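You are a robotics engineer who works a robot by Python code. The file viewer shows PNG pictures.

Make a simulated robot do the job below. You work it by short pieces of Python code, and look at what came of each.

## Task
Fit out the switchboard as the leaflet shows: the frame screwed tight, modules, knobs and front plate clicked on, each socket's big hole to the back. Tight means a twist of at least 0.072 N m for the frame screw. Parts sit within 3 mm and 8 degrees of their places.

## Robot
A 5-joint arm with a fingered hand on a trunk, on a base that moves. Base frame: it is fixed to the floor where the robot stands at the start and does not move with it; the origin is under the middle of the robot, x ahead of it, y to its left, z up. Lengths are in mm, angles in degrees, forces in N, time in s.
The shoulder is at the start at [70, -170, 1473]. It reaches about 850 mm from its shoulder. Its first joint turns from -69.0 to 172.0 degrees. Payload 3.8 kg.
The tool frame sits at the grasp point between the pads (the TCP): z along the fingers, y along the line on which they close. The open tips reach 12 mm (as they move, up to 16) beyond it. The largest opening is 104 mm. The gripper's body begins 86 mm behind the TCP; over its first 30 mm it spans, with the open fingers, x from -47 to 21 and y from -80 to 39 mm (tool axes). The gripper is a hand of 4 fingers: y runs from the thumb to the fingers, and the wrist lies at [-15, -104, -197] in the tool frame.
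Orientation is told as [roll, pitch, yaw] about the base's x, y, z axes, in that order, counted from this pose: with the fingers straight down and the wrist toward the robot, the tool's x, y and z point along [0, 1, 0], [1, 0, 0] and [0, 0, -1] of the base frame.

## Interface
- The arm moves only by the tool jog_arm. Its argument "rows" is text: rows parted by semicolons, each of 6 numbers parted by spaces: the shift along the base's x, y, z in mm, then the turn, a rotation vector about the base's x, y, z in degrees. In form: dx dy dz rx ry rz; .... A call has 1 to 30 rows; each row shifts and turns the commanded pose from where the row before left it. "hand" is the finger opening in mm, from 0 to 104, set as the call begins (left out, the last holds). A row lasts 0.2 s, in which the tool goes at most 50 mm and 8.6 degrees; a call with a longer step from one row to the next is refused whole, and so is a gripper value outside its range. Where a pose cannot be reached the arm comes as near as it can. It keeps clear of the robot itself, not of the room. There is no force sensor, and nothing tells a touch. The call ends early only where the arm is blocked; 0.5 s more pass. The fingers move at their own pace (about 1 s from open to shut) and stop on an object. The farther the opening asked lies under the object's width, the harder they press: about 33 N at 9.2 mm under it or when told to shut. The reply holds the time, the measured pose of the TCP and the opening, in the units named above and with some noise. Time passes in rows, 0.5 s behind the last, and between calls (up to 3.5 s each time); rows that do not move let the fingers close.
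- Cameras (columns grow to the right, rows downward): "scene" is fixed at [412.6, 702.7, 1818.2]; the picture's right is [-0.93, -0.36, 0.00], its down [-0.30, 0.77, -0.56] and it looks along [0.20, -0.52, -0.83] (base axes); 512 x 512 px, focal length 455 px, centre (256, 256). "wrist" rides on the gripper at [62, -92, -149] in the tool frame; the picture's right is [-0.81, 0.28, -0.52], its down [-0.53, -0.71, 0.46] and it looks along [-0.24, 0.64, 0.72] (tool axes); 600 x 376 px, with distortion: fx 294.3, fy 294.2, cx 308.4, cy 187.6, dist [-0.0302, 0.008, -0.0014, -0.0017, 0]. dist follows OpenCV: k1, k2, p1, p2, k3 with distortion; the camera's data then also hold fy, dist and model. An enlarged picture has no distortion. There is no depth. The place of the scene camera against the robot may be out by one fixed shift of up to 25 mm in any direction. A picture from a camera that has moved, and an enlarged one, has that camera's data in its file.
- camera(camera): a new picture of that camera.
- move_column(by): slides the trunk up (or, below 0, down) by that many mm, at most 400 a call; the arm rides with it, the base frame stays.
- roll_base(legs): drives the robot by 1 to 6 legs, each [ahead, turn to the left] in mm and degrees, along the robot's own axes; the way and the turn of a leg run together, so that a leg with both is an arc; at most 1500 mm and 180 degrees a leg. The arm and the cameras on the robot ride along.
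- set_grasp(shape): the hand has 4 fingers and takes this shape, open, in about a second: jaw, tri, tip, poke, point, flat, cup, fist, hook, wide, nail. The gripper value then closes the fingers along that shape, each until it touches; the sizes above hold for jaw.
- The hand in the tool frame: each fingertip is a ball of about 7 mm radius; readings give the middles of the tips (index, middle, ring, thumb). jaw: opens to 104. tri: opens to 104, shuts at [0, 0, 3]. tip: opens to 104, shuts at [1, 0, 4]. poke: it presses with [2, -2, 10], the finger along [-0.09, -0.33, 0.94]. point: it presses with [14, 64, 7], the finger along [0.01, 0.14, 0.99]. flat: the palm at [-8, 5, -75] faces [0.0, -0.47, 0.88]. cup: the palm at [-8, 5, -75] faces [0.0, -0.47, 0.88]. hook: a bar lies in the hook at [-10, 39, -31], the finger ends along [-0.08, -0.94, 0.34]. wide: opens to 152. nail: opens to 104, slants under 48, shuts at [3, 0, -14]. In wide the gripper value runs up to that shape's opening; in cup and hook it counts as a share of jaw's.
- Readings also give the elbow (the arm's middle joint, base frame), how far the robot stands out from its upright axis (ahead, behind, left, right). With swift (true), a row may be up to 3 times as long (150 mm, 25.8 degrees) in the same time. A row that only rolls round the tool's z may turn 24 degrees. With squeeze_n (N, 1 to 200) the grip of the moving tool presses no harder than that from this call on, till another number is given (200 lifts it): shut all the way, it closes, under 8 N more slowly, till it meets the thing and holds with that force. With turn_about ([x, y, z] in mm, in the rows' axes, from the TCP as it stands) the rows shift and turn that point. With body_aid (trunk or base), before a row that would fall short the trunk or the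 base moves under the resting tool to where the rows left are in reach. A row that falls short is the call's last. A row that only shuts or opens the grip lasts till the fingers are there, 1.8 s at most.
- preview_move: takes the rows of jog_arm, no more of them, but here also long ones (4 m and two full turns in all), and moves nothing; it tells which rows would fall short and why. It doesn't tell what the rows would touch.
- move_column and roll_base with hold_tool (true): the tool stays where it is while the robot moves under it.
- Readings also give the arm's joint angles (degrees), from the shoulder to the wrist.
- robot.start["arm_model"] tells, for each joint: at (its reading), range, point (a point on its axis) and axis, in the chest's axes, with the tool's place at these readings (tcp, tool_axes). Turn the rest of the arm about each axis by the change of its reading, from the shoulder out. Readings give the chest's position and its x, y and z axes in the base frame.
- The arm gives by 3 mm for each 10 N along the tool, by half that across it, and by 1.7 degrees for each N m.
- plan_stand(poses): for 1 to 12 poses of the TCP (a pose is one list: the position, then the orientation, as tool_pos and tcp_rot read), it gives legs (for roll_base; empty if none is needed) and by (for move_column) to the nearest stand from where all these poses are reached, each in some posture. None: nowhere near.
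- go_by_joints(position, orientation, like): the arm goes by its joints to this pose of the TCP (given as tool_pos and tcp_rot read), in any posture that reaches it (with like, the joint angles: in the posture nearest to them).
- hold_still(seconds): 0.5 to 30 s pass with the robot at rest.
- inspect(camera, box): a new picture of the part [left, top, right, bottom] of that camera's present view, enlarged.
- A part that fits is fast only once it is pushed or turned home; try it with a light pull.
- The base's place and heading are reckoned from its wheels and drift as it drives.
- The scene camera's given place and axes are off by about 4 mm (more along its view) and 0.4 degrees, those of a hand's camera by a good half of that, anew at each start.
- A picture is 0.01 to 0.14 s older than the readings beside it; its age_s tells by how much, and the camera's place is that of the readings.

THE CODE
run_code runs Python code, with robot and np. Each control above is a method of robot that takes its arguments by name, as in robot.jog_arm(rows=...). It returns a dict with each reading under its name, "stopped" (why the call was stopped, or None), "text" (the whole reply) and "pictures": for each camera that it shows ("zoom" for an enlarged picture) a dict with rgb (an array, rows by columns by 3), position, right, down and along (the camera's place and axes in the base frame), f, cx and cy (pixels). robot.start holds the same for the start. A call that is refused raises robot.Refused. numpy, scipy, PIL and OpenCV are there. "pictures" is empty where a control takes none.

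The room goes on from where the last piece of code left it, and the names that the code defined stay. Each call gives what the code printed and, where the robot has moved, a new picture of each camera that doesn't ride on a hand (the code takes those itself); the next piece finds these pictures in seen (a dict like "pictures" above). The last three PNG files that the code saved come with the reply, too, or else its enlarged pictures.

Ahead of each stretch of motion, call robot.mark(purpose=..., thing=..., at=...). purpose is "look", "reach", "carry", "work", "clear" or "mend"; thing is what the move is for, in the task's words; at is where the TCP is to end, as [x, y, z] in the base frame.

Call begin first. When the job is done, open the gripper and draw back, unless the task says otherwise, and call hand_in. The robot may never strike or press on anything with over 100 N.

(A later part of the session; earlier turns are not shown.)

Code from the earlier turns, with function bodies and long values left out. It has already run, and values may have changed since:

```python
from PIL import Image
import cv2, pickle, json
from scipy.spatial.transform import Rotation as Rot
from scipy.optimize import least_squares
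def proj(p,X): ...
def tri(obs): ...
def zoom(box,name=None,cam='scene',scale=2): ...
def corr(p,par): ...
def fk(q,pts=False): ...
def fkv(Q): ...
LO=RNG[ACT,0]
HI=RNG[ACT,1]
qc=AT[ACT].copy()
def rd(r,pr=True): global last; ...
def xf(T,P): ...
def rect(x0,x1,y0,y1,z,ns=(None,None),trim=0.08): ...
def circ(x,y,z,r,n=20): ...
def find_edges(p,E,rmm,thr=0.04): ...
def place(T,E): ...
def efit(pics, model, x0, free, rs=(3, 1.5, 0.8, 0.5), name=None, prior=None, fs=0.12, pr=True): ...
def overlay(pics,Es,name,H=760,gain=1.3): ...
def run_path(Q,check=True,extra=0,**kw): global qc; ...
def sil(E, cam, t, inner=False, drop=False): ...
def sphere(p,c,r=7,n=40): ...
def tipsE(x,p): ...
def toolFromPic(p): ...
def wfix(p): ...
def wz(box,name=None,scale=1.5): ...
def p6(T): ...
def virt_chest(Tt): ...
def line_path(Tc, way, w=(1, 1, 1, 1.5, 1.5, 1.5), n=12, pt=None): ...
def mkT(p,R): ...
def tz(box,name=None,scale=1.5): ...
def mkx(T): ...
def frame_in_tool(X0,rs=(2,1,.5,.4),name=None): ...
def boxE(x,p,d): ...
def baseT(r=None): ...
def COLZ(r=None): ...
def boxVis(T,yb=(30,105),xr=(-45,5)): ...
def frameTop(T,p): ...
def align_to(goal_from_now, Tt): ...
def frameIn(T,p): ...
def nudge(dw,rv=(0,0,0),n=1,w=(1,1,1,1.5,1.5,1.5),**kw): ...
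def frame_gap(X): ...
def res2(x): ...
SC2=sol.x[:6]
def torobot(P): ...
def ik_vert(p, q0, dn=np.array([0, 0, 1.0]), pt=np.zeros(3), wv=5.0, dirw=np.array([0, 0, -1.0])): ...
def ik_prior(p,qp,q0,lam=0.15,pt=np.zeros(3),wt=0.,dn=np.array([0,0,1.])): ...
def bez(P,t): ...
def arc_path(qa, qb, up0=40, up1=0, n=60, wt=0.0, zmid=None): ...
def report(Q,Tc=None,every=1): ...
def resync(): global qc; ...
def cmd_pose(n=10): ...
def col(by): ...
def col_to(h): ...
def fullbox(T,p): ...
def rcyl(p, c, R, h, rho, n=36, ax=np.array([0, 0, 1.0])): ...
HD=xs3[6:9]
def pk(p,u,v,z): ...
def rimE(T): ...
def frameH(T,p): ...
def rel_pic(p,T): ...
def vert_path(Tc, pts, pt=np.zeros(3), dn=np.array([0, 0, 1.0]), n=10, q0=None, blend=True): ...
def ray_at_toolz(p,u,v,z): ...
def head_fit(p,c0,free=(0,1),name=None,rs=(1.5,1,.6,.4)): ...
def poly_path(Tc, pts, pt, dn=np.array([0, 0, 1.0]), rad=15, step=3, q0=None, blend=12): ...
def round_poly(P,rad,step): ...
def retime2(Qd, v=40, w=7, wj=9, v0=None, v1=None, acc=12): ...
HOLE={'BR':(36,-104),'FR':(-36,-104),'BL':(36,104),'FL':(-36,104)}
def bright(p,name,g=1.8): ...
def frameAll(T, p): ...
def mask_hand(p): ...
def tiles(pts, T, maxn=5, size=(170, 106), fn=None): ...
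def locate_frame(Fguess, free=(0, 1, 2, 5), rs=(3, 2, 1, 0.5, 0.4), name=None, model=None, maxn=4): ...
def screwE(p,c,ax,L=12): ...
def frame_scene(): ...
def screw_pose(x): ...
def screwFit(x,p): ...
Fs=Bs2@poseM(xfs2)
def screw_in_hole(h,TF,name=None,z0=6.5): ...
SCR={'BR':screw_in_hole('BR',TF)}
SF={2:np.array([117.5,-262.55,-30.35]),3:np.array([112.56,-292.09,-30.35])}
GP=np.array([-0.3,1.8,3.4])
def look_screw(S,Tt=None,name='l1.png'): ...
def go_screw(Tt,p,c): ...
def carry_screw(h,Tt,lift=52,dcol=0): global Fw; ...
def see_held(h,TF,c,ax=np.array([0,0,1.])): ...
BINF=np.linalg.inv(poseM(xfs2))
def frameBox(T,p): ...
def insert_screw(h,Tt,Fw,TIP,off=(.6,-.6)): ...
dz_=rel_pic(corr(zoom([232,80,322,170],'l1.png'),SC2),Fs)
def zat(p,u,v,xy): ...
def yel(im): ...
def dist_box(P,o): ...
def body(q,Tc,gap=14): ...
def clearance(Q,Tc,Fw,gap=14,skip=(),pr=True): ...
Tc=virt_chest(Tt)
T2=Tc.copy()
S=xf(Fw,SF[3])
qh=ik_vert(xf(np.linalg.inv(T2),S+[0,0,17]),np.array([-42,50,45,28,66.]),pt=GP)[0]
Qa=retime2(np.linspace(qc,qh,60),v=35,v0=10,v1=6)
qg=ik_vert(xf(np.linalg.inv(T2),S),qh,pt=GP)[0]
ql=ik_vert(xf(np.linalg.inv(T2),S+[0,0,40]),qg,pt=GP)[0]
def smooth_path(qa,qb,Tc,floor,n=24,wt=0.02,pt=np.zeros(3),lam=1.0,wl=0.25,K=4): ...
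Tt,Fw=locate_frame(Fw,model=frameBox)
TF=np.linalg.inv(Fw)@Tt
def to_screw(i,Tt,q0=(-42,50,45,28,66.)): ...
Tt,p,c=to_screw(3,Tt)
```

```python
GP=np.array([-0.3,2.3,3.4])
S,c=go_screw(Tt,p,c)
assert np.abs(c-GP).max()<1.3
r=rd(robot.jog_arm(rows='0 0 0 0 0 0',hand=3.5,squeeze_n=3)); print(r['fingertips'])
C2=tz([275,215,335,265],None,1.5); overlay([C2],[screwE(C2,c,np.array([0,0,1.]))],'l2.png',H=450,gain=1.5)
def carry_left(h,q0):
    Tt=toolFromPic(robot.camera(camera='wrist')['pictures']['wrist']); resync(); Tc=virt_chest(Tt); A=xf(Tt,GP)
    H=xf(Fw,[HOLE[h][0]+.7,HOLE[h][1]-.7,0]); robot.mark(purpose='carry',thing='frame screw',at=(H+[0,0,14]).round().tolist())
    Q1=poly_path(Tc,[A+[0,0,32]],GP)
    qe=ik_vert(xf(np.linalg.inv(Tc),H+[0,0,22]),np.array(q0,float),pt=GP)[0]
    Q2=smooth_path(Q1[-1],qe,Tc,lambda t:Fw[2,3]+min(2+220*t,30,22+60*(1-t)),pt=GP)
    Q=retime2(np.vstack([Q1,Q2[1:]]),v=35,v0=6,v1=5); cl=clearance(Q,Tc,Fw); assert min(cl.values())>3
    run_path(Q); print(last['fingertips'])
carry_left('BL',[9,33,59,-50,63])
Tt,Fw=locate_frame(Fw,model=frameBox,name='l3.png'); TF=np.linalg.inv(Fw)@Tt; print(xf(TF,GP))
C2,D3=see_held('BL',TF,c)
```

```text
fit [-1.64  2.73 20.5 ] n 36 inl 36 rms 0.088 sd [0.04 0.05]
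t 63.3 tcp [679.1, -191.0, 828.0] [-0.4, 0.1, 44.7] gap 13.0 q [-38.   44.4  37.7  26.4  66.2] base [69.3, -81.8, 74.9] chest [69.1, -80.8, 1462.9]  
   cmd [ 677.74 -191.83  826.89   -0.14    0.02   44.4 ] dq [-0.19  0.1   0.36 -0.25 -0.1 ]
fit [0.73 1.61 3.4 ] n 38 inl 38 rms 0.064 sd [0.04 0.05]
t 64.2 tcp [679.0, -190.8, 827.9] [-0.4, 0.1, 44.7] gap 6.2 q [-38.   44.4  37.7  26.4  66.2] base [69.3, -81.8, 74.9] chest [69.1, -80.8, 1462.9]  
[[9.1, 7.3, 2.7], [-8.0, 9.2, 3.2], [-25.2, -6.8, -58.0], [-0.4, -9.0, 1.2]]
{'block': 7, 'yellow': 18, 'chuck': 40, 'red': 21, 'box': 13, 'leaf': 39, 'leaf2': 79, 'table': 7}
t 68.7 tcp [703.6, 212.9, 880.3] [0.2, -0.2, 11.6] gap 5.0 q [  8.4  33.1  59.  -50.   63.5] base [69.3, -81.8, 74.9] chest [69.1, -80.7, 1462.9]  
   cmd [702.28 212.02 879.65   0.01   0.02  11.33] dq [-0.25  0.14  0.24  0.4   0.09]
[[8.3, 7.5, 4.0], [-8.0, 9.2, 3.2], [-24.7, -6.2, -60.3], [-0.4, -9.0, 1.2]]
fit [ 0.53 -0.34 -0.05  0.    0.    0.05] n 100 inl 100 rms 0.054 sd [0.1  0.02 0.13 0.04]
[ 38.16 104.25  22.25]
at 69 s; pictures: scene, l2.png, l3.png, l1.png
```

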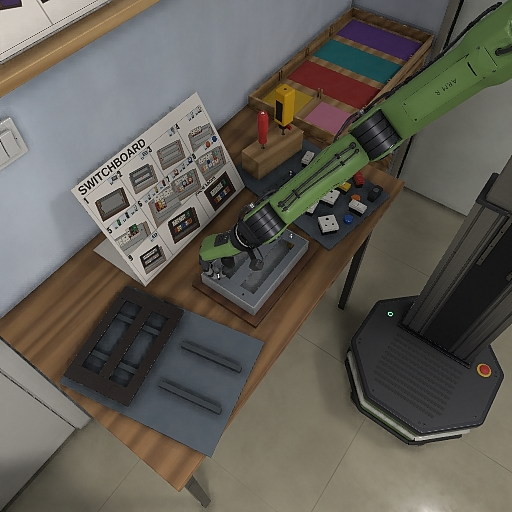

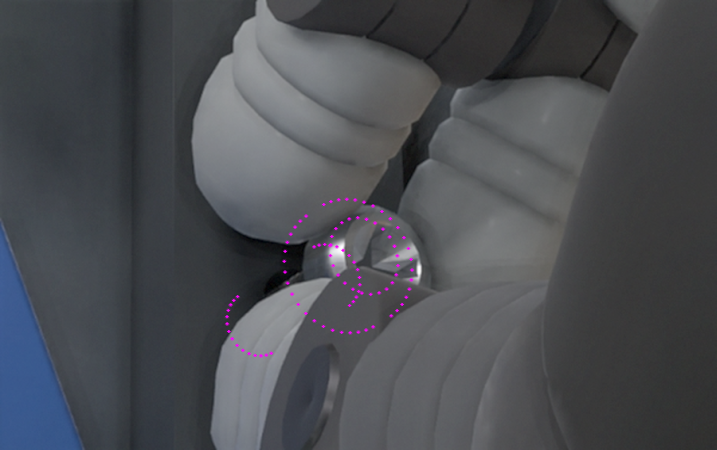

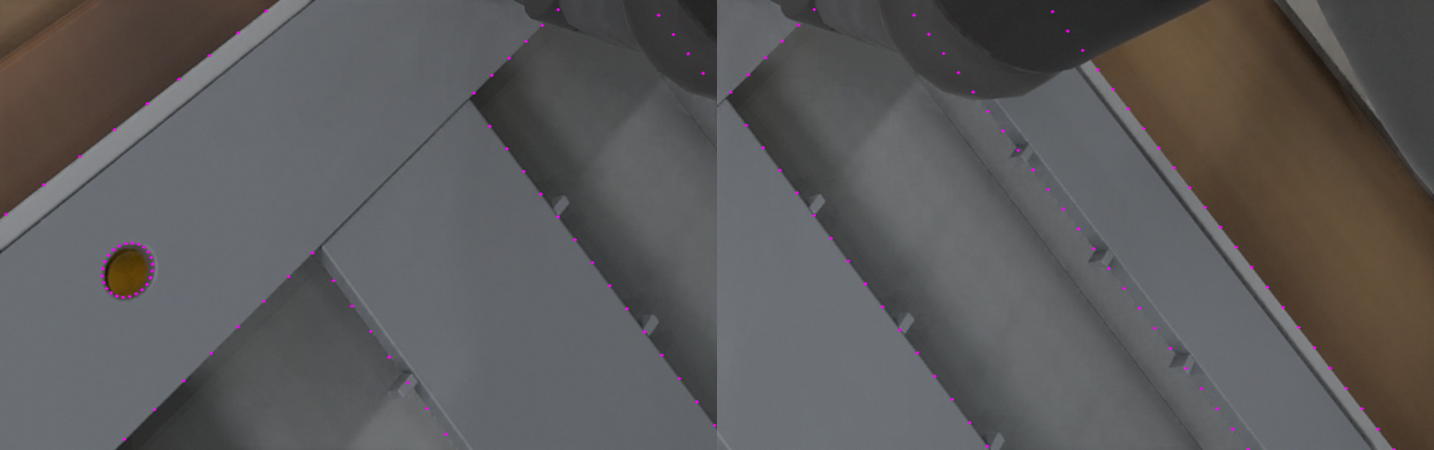

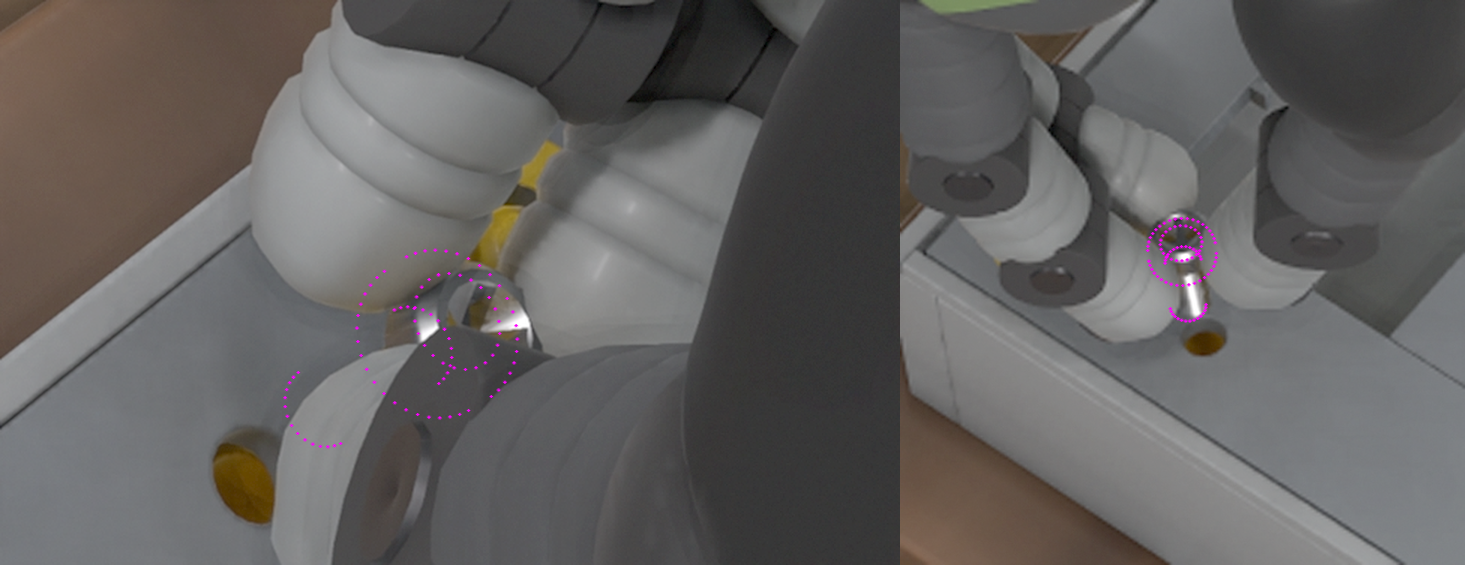

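```python
TIP=np.array([0.3,1.3,17.6])
Tt,Fw,TF=insert_screw('BL',Tt,Fw,TIP)
def see_scene(P,name='l2.png',half=9,E=None):
    u=proj(corr(robot.start['pictures']['scene'],SC2),xf(Fs,P)); D=rel_pic(corr(zoom([u[0]-half,u[1]-half,u[0]+half,u[1]+half],None,scale=1.2),SC2),Fs)
    overlay([D],[E(D) if E else np.array([P])],name,H=600,gain=1.4); return D
D=see_scene(np.array([37,103,5.]))
```

```text
t 70.0 tcp [702.8, 212.1, 870.0] [-0.3, 0.4, 12.5] gap 2.9 q [  9.8  32.3  55.3 -47.6  61.5] base [69.3, -81.8, 74.9] chest [69.0, -80.6, 1462.9]  
   cmd [702.45 211.31 868.99  -0.16   0.1   13.09] dq [ 0.41 -0.09 -0.28 -0.55  0.07]
[[8.3, 7.5, 4.0], [-8.0, 9.2, 3.2], [-24.7, -6.2, -60.3], [-1.5, -9.0, 3.1]]
Traceback (most recent call last):
  File "code72", line 6, in insert_screw
    Tt,Fw=locate_frame(Fw,model=frameBox); TF=np.linalg.inv(Fw)@Tt; print('tip in frame',xf(TF,TIP))
          ~~~~~~~~~~~~^^^^^^^^^^^^^^^^^^^
  File "code60", line 27, in locate_frame
    x=efit(ps,lambda x,p:model(X@poseM(x),p),np.zeros(6),free,rs=rs)
  File "code22", line 35, in efit
    s=least_squares(f,x[free],loss='cauchy',f_scale=max(fs,r/6)); x[free]=s.x
  File "code22", line 32, in f
    y=x.copy(); y[free]=v; out=[(((proj(p,model(y,p)[:,:3])-o[0])*o[1]).sum(1)/o[3])[o[2]] for p,o in zip(pics,obs)]
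                                   ~~~~~~~~~~~~~~~~~~~~~~~~^~~~~
ValueError: operands could not be broadcast together with shapes (486,2) (456,2)
at 70 s; pictures: scene, 343_zoom.png, 344_zoom.png
```

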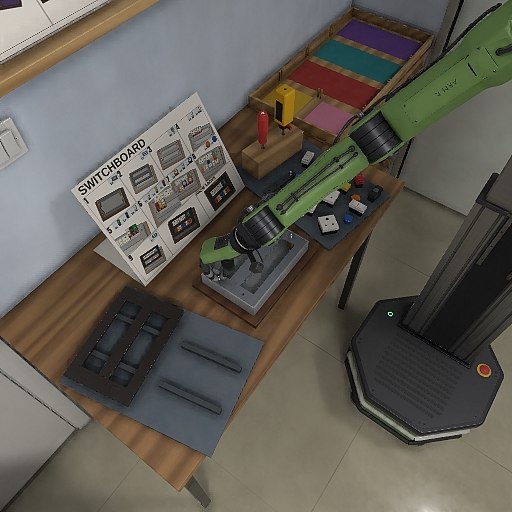

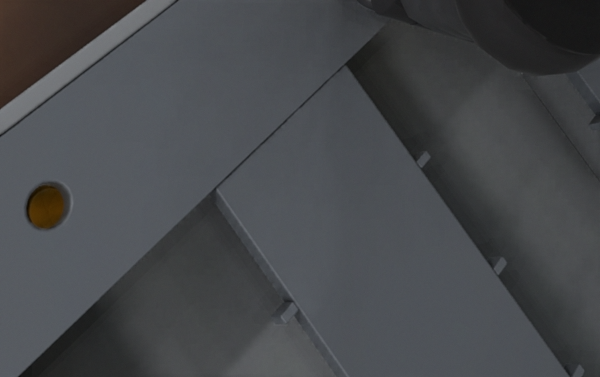

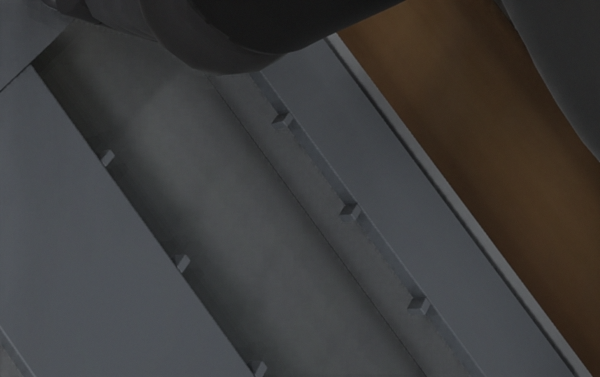

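```python
def frameBox(T,p):
    cam=xf(np.linalg.inv(T@BINF),p['position']); cam=np.round(cam/8)*8+1
    E=sil(rect(-80,80,-120,120,0,(30,50),.03),cam,0,False,True)
    return np.vstack([frameIn(T,p),place(T@BINF,E)])
Tt,Fw=locate_frame(Fw,model=frameBox); TF=np.linalg.inv(Fw)@Tt; print('tip in frame',xf(TF,TIP))
def see_scene(P,name='l2.png',half=9,E=None):
    u=proj(corr(robot.start['pictures']['scene'],SC2),xf(Fs,P)); D=rel_pic(corr(zoom([u[0]-half,u[1]-half,u[0]+half,u[1]+half],None,scale=1.2),SC2),Fs)
    overlay([D],[E(D) if E else np.array([P])],name,H=600,gain=1.4); return D
D=see_scene(np.array([37,103,5.]))
```

```text
fit [-0.94  1.56 -0.54  0.    0.    0.12] n 70 inl 70 rms 0.075 sd [0.18 0.06 0.22 0.06]
tip in frame [ 36.64 103.5   -2.9 ]
at 70 s; pictures: l2.png
```

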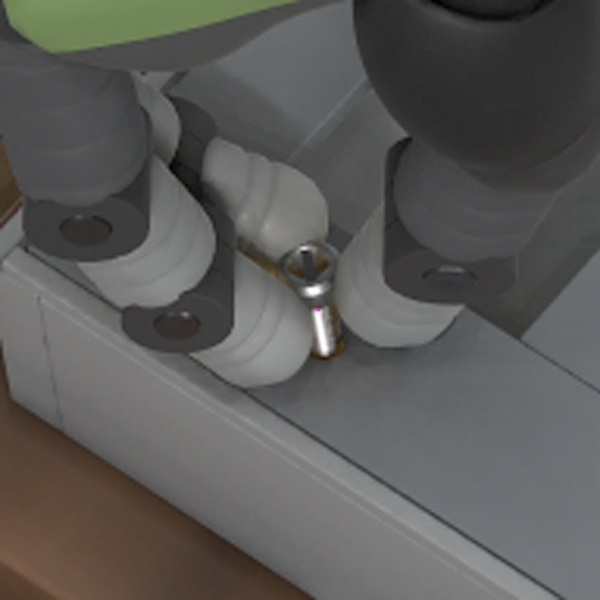

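```python
r=rd(robot.jog_arm(rows='0 0 0 0 0 0',hand=8))
D=see_scene(np.array([37,103,5.]),E=lambda p:rcyl(p,[36.9,103.1,5.55],*HD))
```

```text
t 71.1 tcp [702.9, 211.8, 870.0] [-0.3, 0.4, 12.5] gap 7.6 q [  9.7  32.3  55.3 -47.6  61.5] base [69.3, -81.8, 74.9] chest [69.1, -80.7, 1462.9]
at 71 s; pictures: scene, l2.png
```

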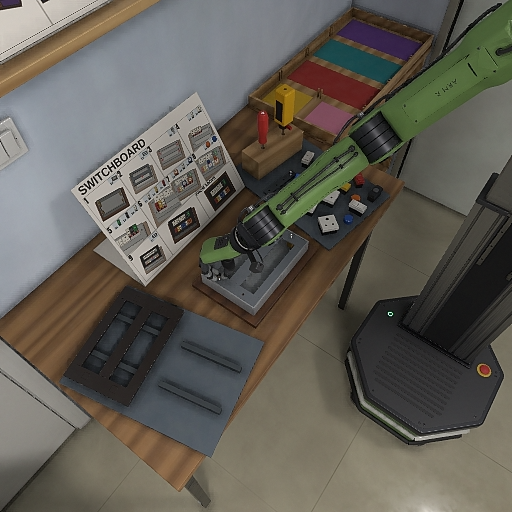

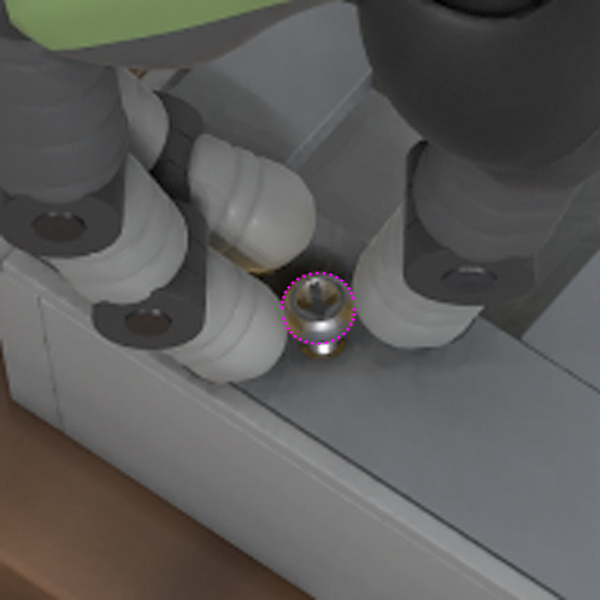

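```python
def to_screw2(i,Tt,q0):
    S=xf(Fw,SF[i]); robot.mark(purpose='reach',thing='fourth frame screw',at=(S+[0,0,3]).round().tolist())
    resync(); Tc=virt_chest(Tt); A=xf(Tt,GP); Q1=poly_path(Tc,[A+[0,0,12]],GP)
    qh=ik_vert(xf(np.linalg.inv(Tc),S+[0,0,17]),np.array(q0),pt=GP)[0]
    Q2=smooth_path(Q1[-1],qh,Tc,lambda t:min(A[2]+12+100*t,Fw[2,3]+29,S[2]+17+230*(1-t)),pt=GP)
    Q=retime2(np.vstack([Q1,Q2[1:]]),v=38,v0=8,v1=6); cl=clearance(Q,Tc,Fw); report(Q,Tc,3); assert min(v for k,v in cl.items() if k!='box')>3
    run_path(Q,hand=14); return look_screw(S)
Fw0=Fw.copy()
Tt,p,c=to_screw2(4,Tt,(-40,45,34,33,64.))
```

```text
{'block': 12, 'yellow': 19, 'chuck': 29, 'red': 26, 'box': 3, 'leaf': 46, 'leaf2': 86, 'table': 24}
[ 10.  32.  55. -48.  62.] box [ 35. 104.  15.] [-0.  0. 13.]
[  3.  35.  65. -48.  64.] box [38. 93. 34.] [ 0. -3. 16.]
[-17.  43.  74. -28.  66.] box [47. 25. 34.] [ 0. -9. 33.]
[-36.  53.  72.  -2.  67.] box [ 66. -75.  35.] [-1. -7. 53.]
[-46.  56.  61.  23.  65.] box [  80. -176.   35.] [ 2. -4. 65.]
[-45.  50.  45.  35.  63.] box [ 101. -268.   15.] [ 2. -2. 60.]
[-42.  46.  36.  36.  62.] box [ 105. -315.   -6.] [ 0. -0. 54.]
[-42.  45.  35.  36.  62.] box [ 105. -322.  -10.] [-0. -0. 53.]
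t 75.3 tcp [665.5, -217.9, 845.3] [0.1, -0.4, 52.9] gap 15.0 q [-41.2  45.   34.2  37.3  61.3] base [69.3, -81.8, 74.9] chest [68.9, -80.9, 1462.9]  
   cmd [ 665.85 -219.97  844.58    0.02   -0.     52.67] dq [ 0.55 -0.25 -0.88  0.99 -0.43]
at 75 s; pictures: scene, l1.png
```

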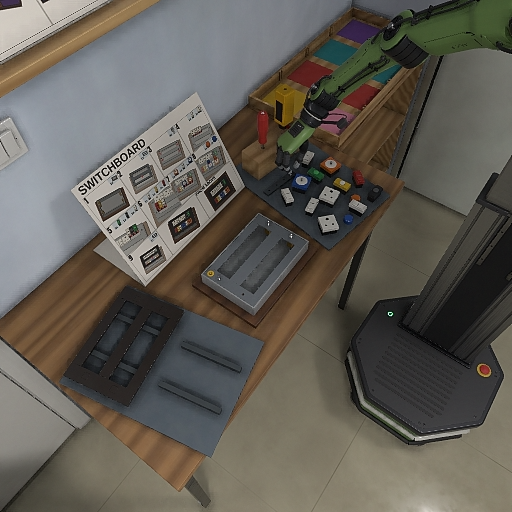

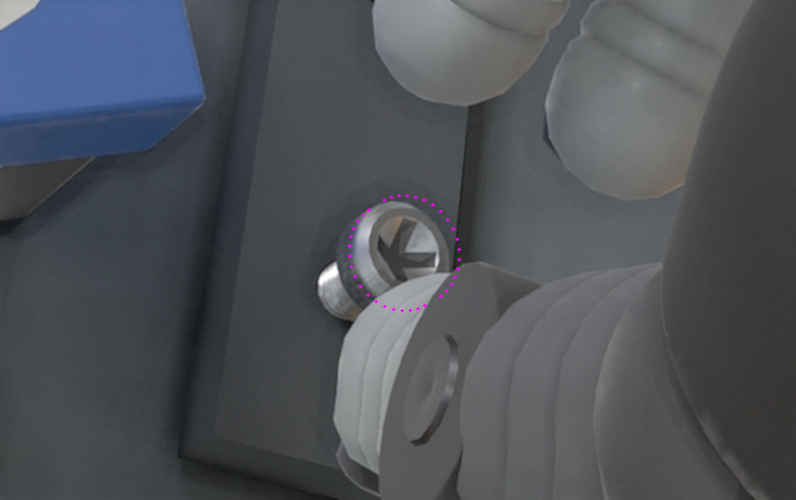

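```python
try:
    Tt,Fw_=locate_frame(Fw,free=(0,1,2),model=frameBox); c=xf(np.linalg.inv(Tt)@Fw_,SF[4]); print(c)
except Exception as e: print(e)
S,c=go_screw(Tt,p,c)
assert np.abs(c-GP).max()<1.4
r=rd(robot.jog_arm(rows='0 0 0 0 0 0',hand=3.5,squeeze_n=3)); print(r['fingertips'])
carry_left('FL',[-1,31,76,-53,58])
Tt,Fw=locate_frame(Fw,model=frameBox); TF=np.linalg.inv(Fw)@Tt; print(xf(TF,GP))
C2,D3=see_held('FL',TF,c)
```

```text
code22:39: RuntimeWarning: Mean of empty slice.
  if pr: print('fit',x,'n',len(e),'inl',inl.sum(),'rms %.3f'%np.sqrt((e[inl]**2).mean()),'sd',sd)
numpy/_core/_methods.py:144: RuntimeWarning: invalid value encountered in scalar divide
  ret = ret.dtype.type(ret / rcount)
fit [-66.86 -69.24 132.77   0.     0.     0.  ] n 0 inl 0 rms nan sd None
[  33.54  -85.11 -112.36]
fit [  33.54  -85.11 -112.36] n 0 inl 0 rms nan sd None
vert_path residual 13.931804797178984
t 79.4 tcp [600.5, -273.6, 947.2] [0.7, -2.5, 99.1] gap 15.0 q [-65.1  54.1  43.9  65.7  33.5] base [69.3, -81.8, 74.9] chest [69.0, -80.9, 1462.9]  
   cmd [ 598.82 -275.43  945.63    0.82   -2.81   99.12] dq [-0.1   0.21  0.19 -0.41 -0.01]
fit [-0.35  2.67  3.4 ] n 11 inl 10 rms 0.140 sd [0.1  0.08]
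t 80.7 tcp [600.4, -273.6, 947.2] [0.8, -2.5, 99.2] gap 2.8 q [-65.1  54.1  43.9  65.7  33.6] base [69.3, -81.8, 74.9] chest [69.1, -80.8, 1462.9]  
[[8.6, 7.6, 3.8], [-8.6, 8.8, 4.3], [-24.8, -6.9, -58.0], [-0.4, -5.9, 2.1]]
poly_path residual 14.658502646878219
{'block': 90, 'yellow': 30, 'chuck': 74, 'red': 76, 'box': 13, 'leaf': 112, 'leaf2': 147, 'table': 59}
t 85.8 tcp [630.1, 230.4, 879.8] [0.0, 0.0, 25.4] gap 5.9 q [  0.7  29.5  73.5 -51.1  55.2] base [69.3, -81.8, 74.9] chest [69.1, -80.7, 1462.9]  
   cmd [630.69 230.89 879.24   0.01   0.01  25.44] dq [-0.15 -0.07  0.18 -0.12  0.07]
[[8.7, 9.5, 3.9], [-9.0, 9.2, 3.4], [-24.6, -7.1, -55.2], [0.3, -9.2, 1.7]]
fit [-0.45 -0.78  1.28  0.    0.   -0.2 ] n 108 inl 108 rms 0.096 sd [0.15 0.1  0.16 0.07]
[-37.88 104.43  21.35]
at 86 s; pictures: scene, l1.png
```

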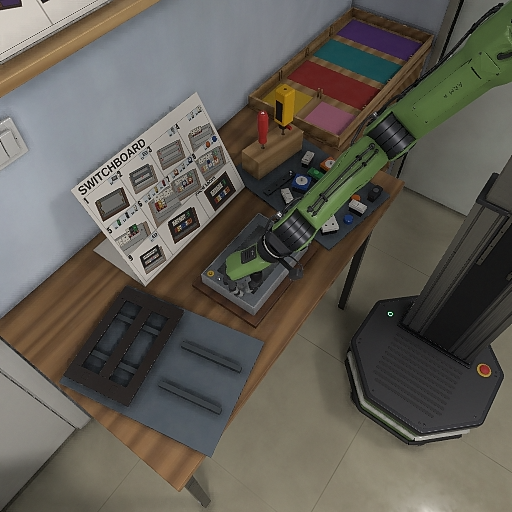

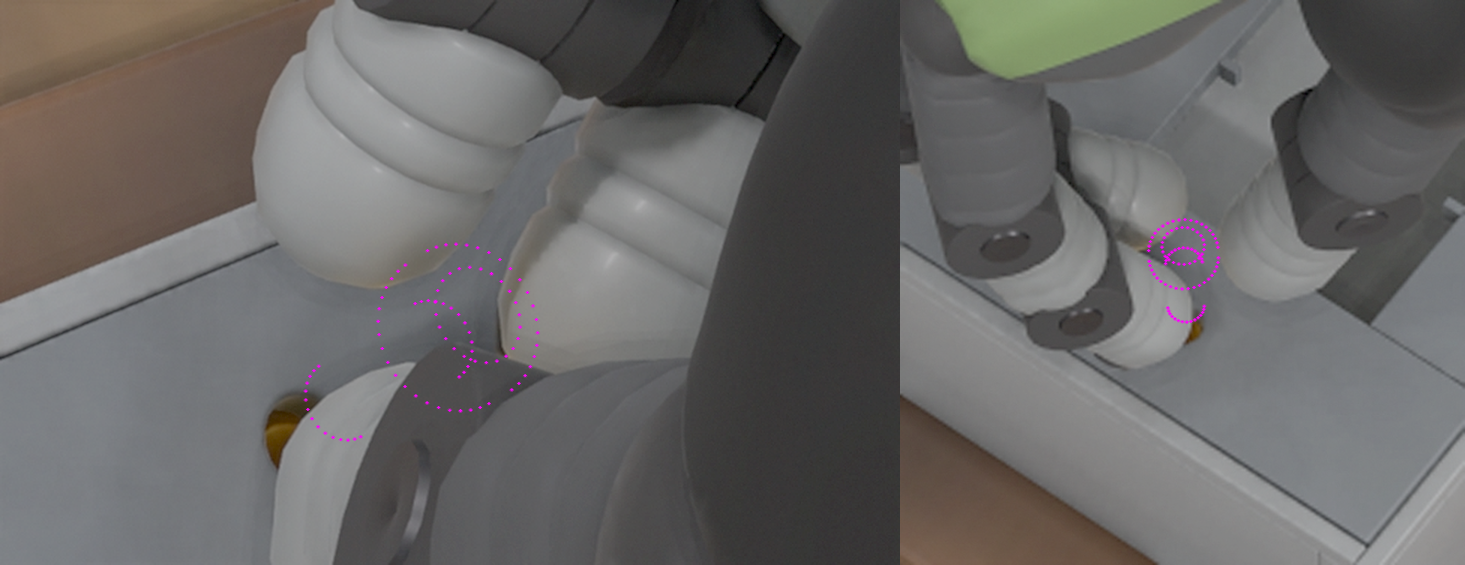

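```python
_efit=efit if not '_efit' in globals() else _efit
def efit(pics,model,x0,free,rs=(3,1.5,.8,.5),name=None,prior=None,fs=0.12,pr=True,minn=20,maxd=8):
    x=np.array(x0,float); free=list(free)
    for r in rs:
        obs=[find_edges(p,model(x,p),r) for p in pics]
        if sum(o[2].sum() for o in obs)<minn: 
            if name: overlay(pics[:2],[model(x,p) for p in pics[:2]],name,H=450)
            raise RuntimeError('fit: too few edges')
        def f(v):
            y=x.copy(); y[free]=v; out=[np.clip((((proj(p,model(y,p)[:,:3])-o[0])*o[1]).sum(1)/o[3])[o[2]],-20,20) for p,o in zip(pics,obs)]
            if prior is not None: out.append(prior(y))
            out.append(0.01*(v-np.array(x0,float)[free]))
            return np.concatenate(out)
        s=least_squares(f,x[free],loss='cauchy',f_scale=max(fs,r/6)); x[free]=s.x
    e=s.fun[:sum(o[2].sum() for o in obs)]; inl=np.abs(e)<2.5*fs; sd=np.sqrt(np.diag(np.linalg.pinv(s.jac.T@s.jac)))*fs
    efit.sd=sd; efit.n=int(inl.sum())
    if pr: print('fit',x,'n',len(e),'inl',inl.sum(),'rms %.3f'%np.sqrt((e[inl]**2).mean()),'sd',sd)
    if name: overlay(pics[:2],[model(x,p) for p in pics[:2]],name,H=450)
    if inl.sum()<minn or np.abs(x-np.array(x0,float)).max()>maxd: raise RuntimeError('fit: implausible')
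    return x
_vp,_pp=vert_path,poly_path
def chk_vert(Q,Tc,pt,dn,end):
    T=Tc@fk(Q[-1]); e=np.linalg.norm(xf(T,pt)-end); t=np.degrees(np.linalg.norm(T[:3,:3]@dn-[0,0,-1]))
    if e>0.5 or t>0.5 or np.abs(np.diff(Q,axis=0)).max()>12: raise RuntimeError('path: end off by %.1f mm %.1f deg'%(e,t))
    return Q
def vert_path(Tc,pts,pt=np.zeros(3),dn=np.array([0,0,1.]),**k): return chk_vert(_vp(Tc,pts,pt,dn,**k),Tc,pt,dn,pts[-1])
def poly_path(Tc,pts,pt,dn=np.array([0,0,1.]),**k): return chk_vert(_pp(Tc,pts,pt,dn,**k),Tc,pt,dn,pts[-1])
d2=zoom([232,80,322,170],None,scale=1); a=cv2.resize(np.asarray(dz_['rgb']),(512,512),interpolation=cv2.INTER_AREA)
Image.fromarray(np.hstack([a,d2['rgb'],np.clip(np.abs(a.astype(int)-d2['rgb'])*4,0,255).astype(np.uint8)])).save('l1.png')
zoom([255,150,325,220],'l2.png',scale=1.3)
```

```text
at 86 s; pictures: l1.png, l2.png
```

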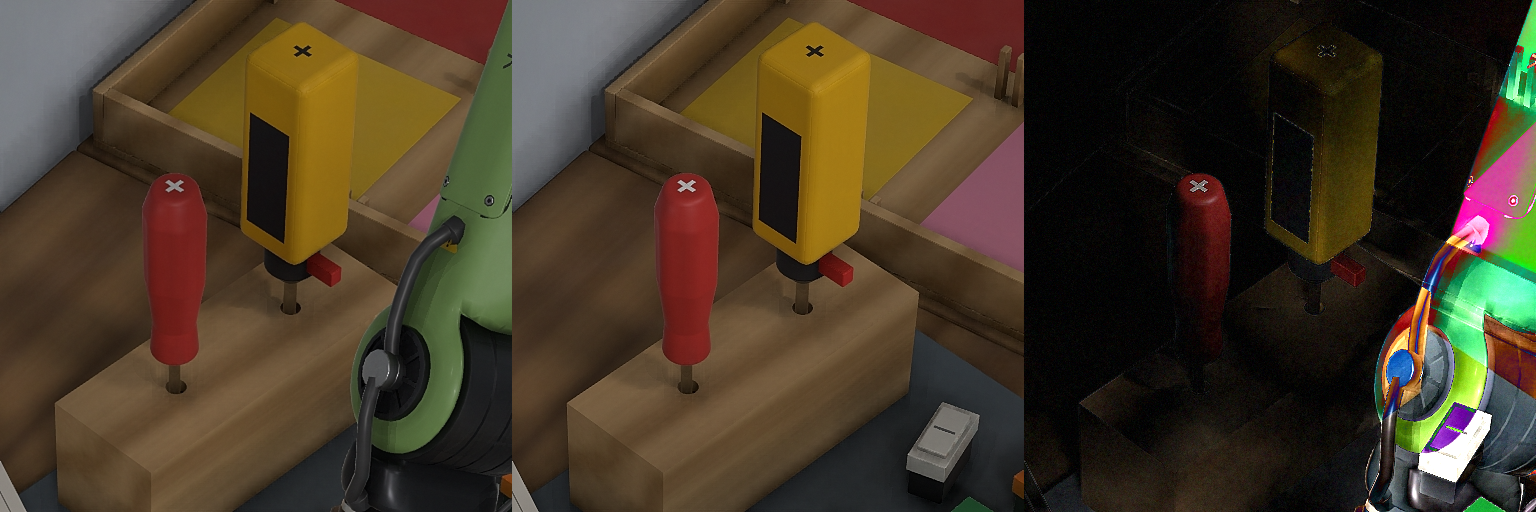

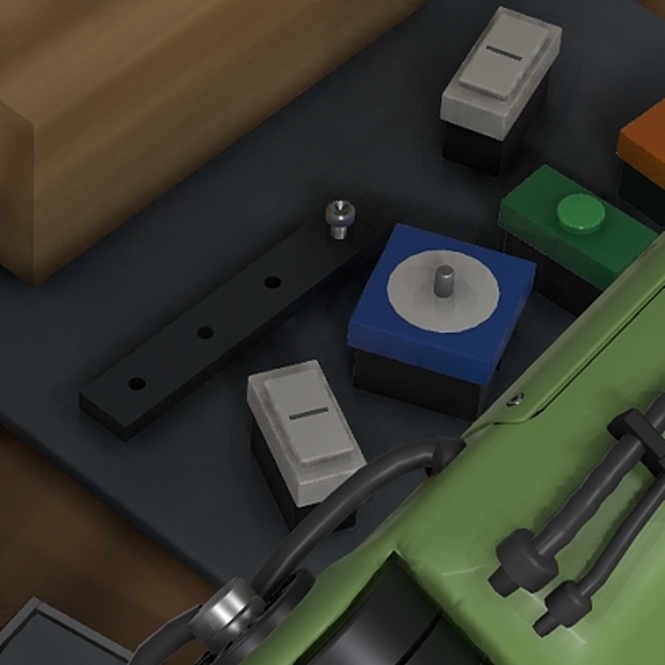

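```python
def to_screw3(i,Tt,q0):
    S=xf(Fw,SF[i]); robot.mark(purpose='mend',thing='fourth frame screw',at=(S+[0,0,3]).round().tolist())
    resync(); Tc=virt_chest(Tt); A=xf(Tt,GP)
    qh=ik_vert(xf(np.linalg.inv(Tc),S+[0,0,17]),np.array(q0),pt=GP)[0]
    Q2=smooth_path(qc,qh,Tc,lambda t:min(A[2]+100*t,Fw[2,3]+29,S[2]+17+230*(1-t)),pt=GP)
    Q=retime2(Q2,v=38,v0=10,v1=6); cl=clearance(Q,Tc,Fw); assert min(v for k,v in cl.items() if k!='box')>3
    run_path(Q,hand=14); return look_screw(S)
Tt,p,c=to_screw3(4,Tt,(-40,45,34,33,64.)); print(c)
S,c=go_screw(Tt,p,c)
C1=tz([275,215,335,265],None,1.5); overlay([C1],[screwE(C1,c,np.array([0,0,1.]))],'l2.png',H=450,gain=1.5)
```

```text
{'block': 12, 'yellow': 18, 'chuck': 28, 'red': 26, 'box': 13, 'leaf': 59, 'leaf2': 97, 'table': 24}
t 90.2 tcp [665.8, -219.0, 845.7] [0.2, 0.0, 53.1] gap 16.0 q [-42.   45.3  35.2  36.7  61.5] base [69.3, -81.8, 74.9] chest [69.0, -80.7, 1462.7]  
   cmd [ 664.71 -219.51  844.7     0.01    0.     53.21] dq [ 0.    0.01 -0.21  0.26  0.12]
[-0.79  3.09 20.51]
fit [-0.11  2.63 20.51] n 31 inl 31 rms 0.063 sd [0.04 0.04]
t 91.4 tcp [666.0, -220.4, 829.3] [-0.2, 0.2, 47.4] gap 16.0 q [-38.5  43.3  32.5  33.5  63.3] base [69.3, -81.8, 74.9] chest [69.0, -80.8, 1462.7]  
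   cmd [ 664.65 -219.75  828.04   -0.2     0.07   47.44] dq [-0.21  0.17  0.34 -0.28  0.38]
fit [-0.11  3.34  3.4 ] n 24 inl 24 rms 0.123 sd [0.07 0.05]
at 91 s; pictures: scene, l1.png, l2.png
```

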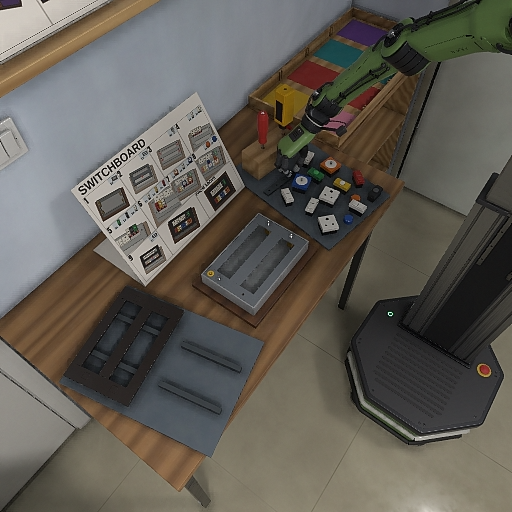

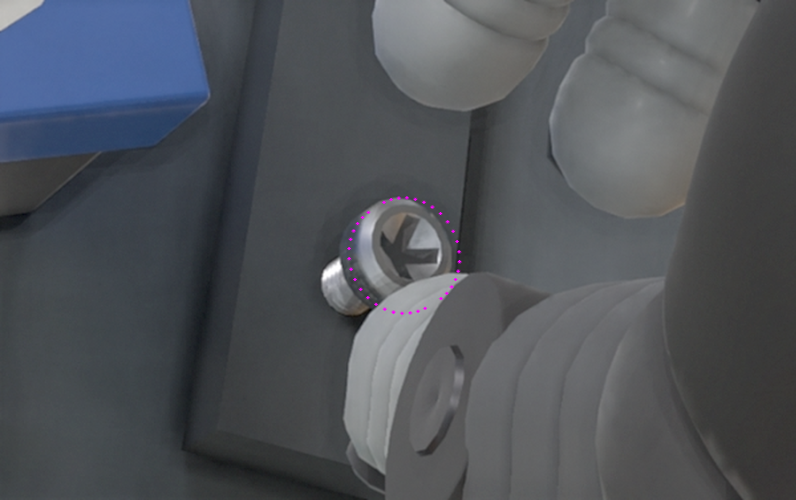

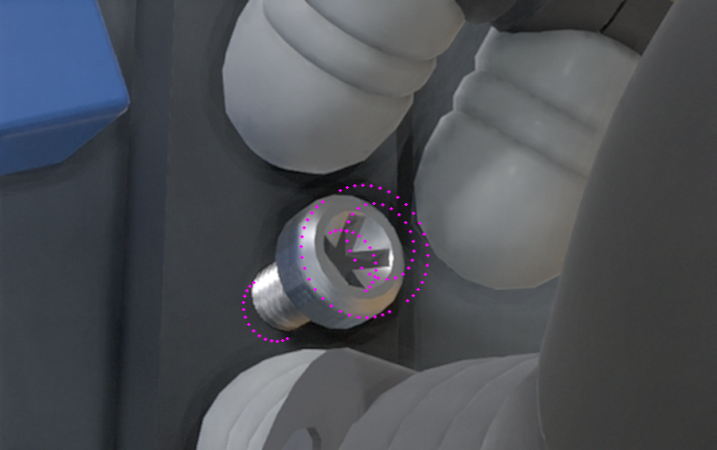

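```python
c=head_fit(C1,ray_at_toolz(C1,340*565/450,262*565/450,5.1),rs=(1,.6,.4))
Tt=toolFromPic(robot.camera(camera='wrist')['pictures']['wrist']); resync(); Tc=virt_chest(Tt)
run_path(vert_path(Tc,[xf(Tt,c)],GP,n=1,blend=False))
C1=tz([275,215,335,265],None,1.5); c=head_fit(C1,GP.copy(),rs=(2,1.2,.6,.4)); overlay([C1],[screwE(C1,c,np.array([0,0,1.]))],'l2.png',H=450,gain=1.5)
```

```text
fit [0.76 2.61 5.1 ] n 41 inl 41 rms 0.064 sd [0.04 0.05]
t 92.0 tcp [663.5, -217.7, 828.4] [-0.3, 0.1, 47.4] gap 16.0 q [-38.3  43.1  32.3  33.4  62.9] base [69.3, -81.8, 74.9] chest [69.0, -80.8, 1462.7]  
   cmd [ 664.94 -218.67  827.2    -0.03    0.02   46.89] dq [-0.27  0.07  0.26 -0.16 -0.41]
fit [-0.74  3.04  3.4 ] n 39 inl 39 rms 0.064 sd [0.04 0.05]
at 92 s; pictures: scene, l2.png
```

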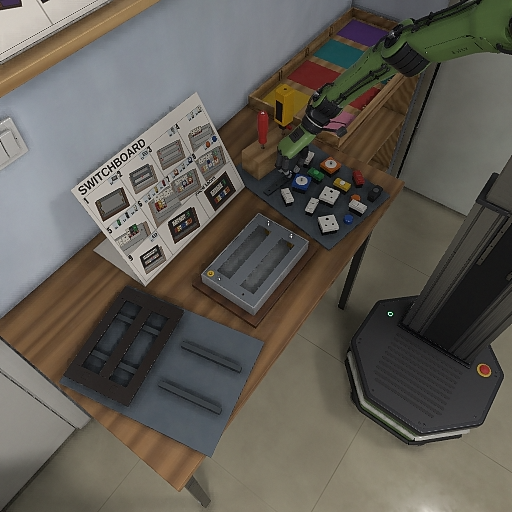

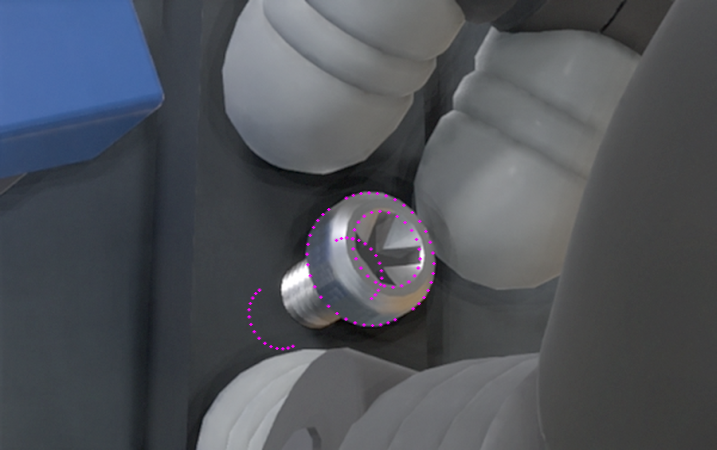

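```python
r=rd(robot.jog_arm(rows='0 0 0 0 0 0',hand=3.5,squeeze_n=3)); print(r['fingertips'])
C2=tz([275,215,335,265],None,1.5); overlay([C2],[screwE(C2,c,np.array([0,0,1.]))],'l2.png',H=400,gain=1.5)
carry_left('FL',[-1,31,76,-53,58])
Tt,Fw=locate_frame(Fw,model=frameBox); TF=np.linalg.inv(Fw)@Tt; print(xf(TF,GP))
C2,D3=see_held('FL',TF,c)
```

```text
t 93.3 tcp [663.5, -217.7, 828.3] [-0.3, 0.2, 47.4] gap 7.4 q [-38.3  43.1  32.3  33.4  63. ] base [69.3, -81.8, 74.9] chest [69.1, -80.8, 1462.7]  
[[9.0, 6.2, 3.3], [-8.8, 8.1, 2.7], [-24.9, -6.7, -58.9], [-0.3, -9.2, 2.2]]
{'block': 8, 'yellow': 15, 'chuck': 25, 'red': 27, 'box': 13, 'leaf': 61, 'leaf2': 98, 'table': 6}
t 98.6 tcp [633.2, 231.2, 880.7] [0.4, -0.3, 25.0] gap 6.4 q [  0.8  29.7  72.6 -50.1  55.7] base [69.3, -81.8, 74.9] chest [69.2, -80.4, 1466.3]  
   cmd [632.44 229.36 883.02   0.02   0.01  24.94] dq [ 0.08 -0.09 -0.75  1.06  0.03]
[[9.2, 6.7, 3.9], [-8.8, 8.1, 2.7], [-24.8, -5.6, -60.7], [0.4, -9.9, 2.2]]
fit [ 0.43 -0.22 -1.05  0.    0.   -0.06] n 101 inl 99 rms 0.101 sd [0.2  0.11 0.21 0.08]
[-33.64 104.38  21.16]
at 99 s; pictures: scene, l2.png, l1.png
```

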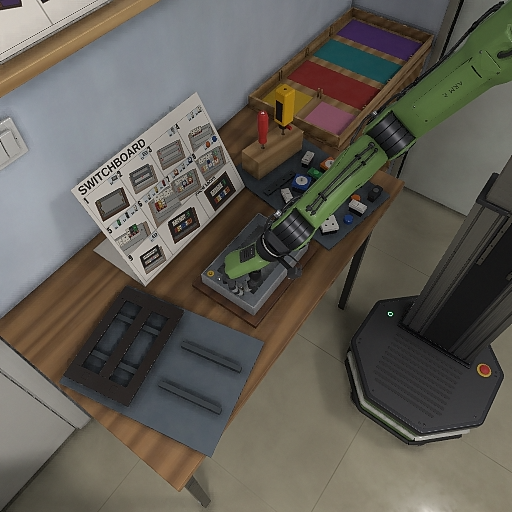

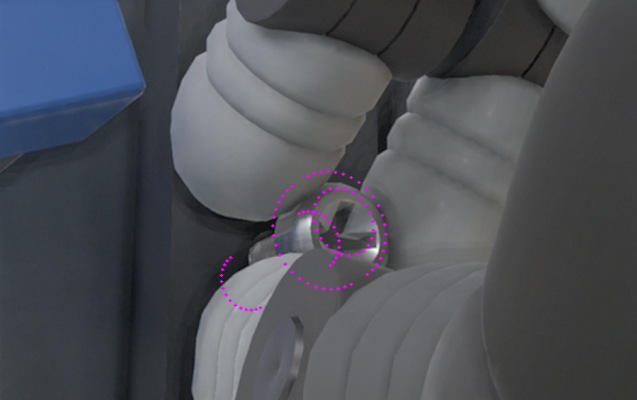

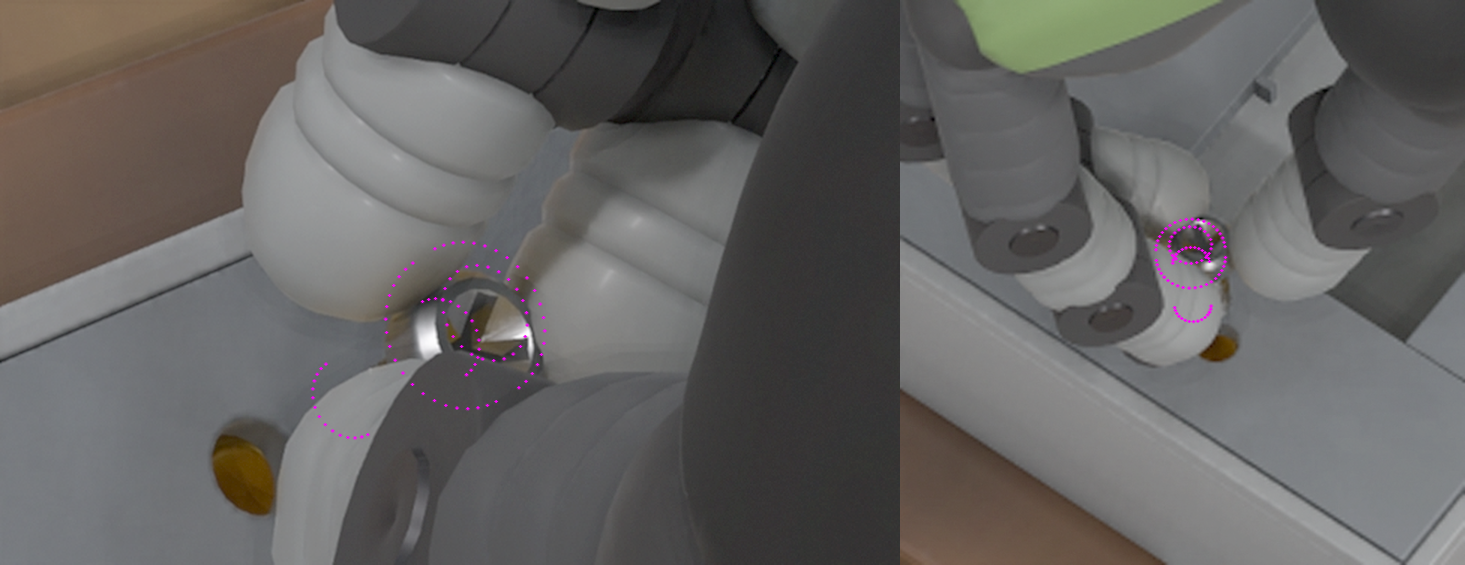

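```python
u=proj(corr(robot.start['pictures']['scene'],SC2),xf(Fs@TF,[0,2,9])); D3=rel_pic(corr(zoom([u[0]-5,u[1]-5,u[0]+5,u[1]+5],None,scale=1.5),SC2),Fs@TF); bright(D3,'l1.png',1.4)
C2=tz([290,228,322,252],None,1.5); bright(C2,'l2.png',1.4)
print(D3['f']/np.linalg.norm(D3['position']),C2['f']/190,D3['right'],D3['down'],D3['along'],last['trunk travel left (down, up)'])
```

```text
10.266487786966296 35.31315789473684 [ 0.06 -1.   -0.01] [0.82 0.05 0.57] [-0.56 -0.04  0.82] [-917.0, 23.0]
at 99 s; pictures: l1.png, l2.png
```

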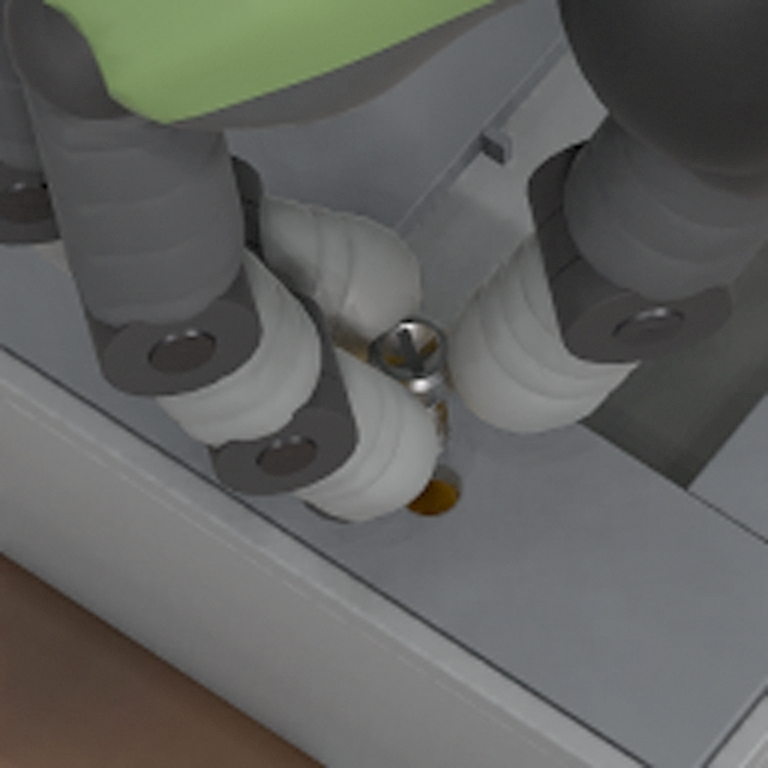

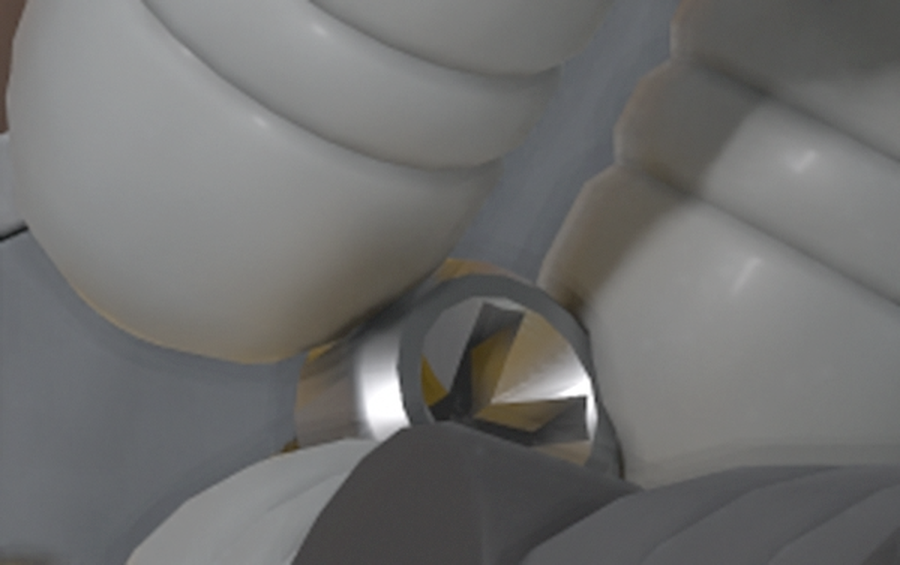

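```python
top,e=tri([(C2,508,397),(D3,408,347)]); print(top,e)
tip=ray_at_toolz(D3,424,440,top[2]+16.2); print(tip)
def sfit(x,p):
    ax=np.array([x[3],x[4],1.]); ax/=np.linalg.norm(ax); Rr=Rot.align_vectors([-ax],[[0,0,1]])[0].as_matrix(); c=np.array(x[:3])
    return np.vstack([place(mkT(c-ax*2.2,Rr),circ(0,0,0,2.8,40)),rcyl(p,c,*HD,n=60,ax=-ax)])
x=efit([C2],sfit,np.r_[top+[0,-.2,2.2],0,-.08],[0,1,3,4],rs=(.6,.4,.3),name='l1.png')
```

```text
[-1.52  1.62  0.98] [0.06, 0.06]
[-0.42  0.43 17.18]
fit [-1.45  1.39  3.18 -0.   -0.13] n 41 inl 40 rms 0.113 sd [0.07 0.05 0.02 0.02]
at 99 s; pictures: l1.png
```

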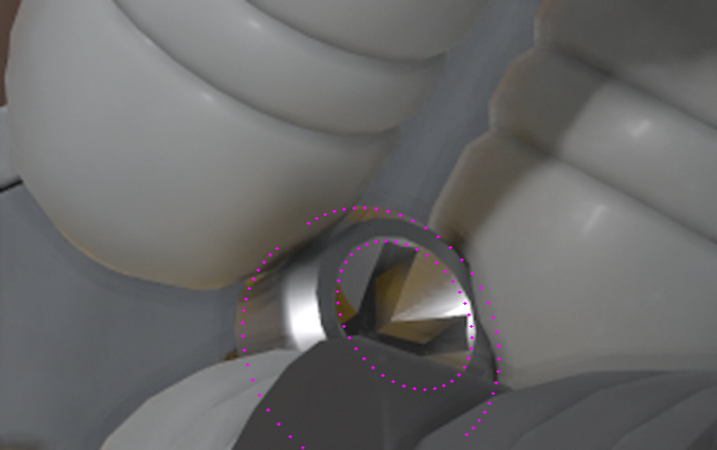

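```python
TIP=np.array([-1.0,0.2,17.3])
Tt,Fw,TF=insert_screw('FL',Tt,Fw,TIP)
D=see_scene(np.array([-35,103,5.]))
```

```text
t 99.9 tcp [632.0, 233.5, 868.9] [-0.2, 0.2, 26.6] gap 6.4 q [  1.9  28.8  69.7 -47.9  53.3] base [69.3, -81.8, 74.9] chest [69.2, -80.2, 1466.3]  
   cmd [632.77 230.77 869.75  -0.04   0.08  26.6 ] dq [ 0.15 -0.12  0.11 -0.35 -0.22]
[[9.2, 6.7, 3.9], [-8.8, 8.1, 2.7], [-24.8, -5.6, -60.7], [0.4, -9.9, 2.2]]
fit [-0.07  0.42  0.29  0.    0.   -0.02] n 64 inl 64 rms 0.087 sd [0.22 0.13 0.21 0.09]
tip in frame [-37.1  104.08  -2.87]
at 100 s; pictures: scene, l1.png, l2.png
```

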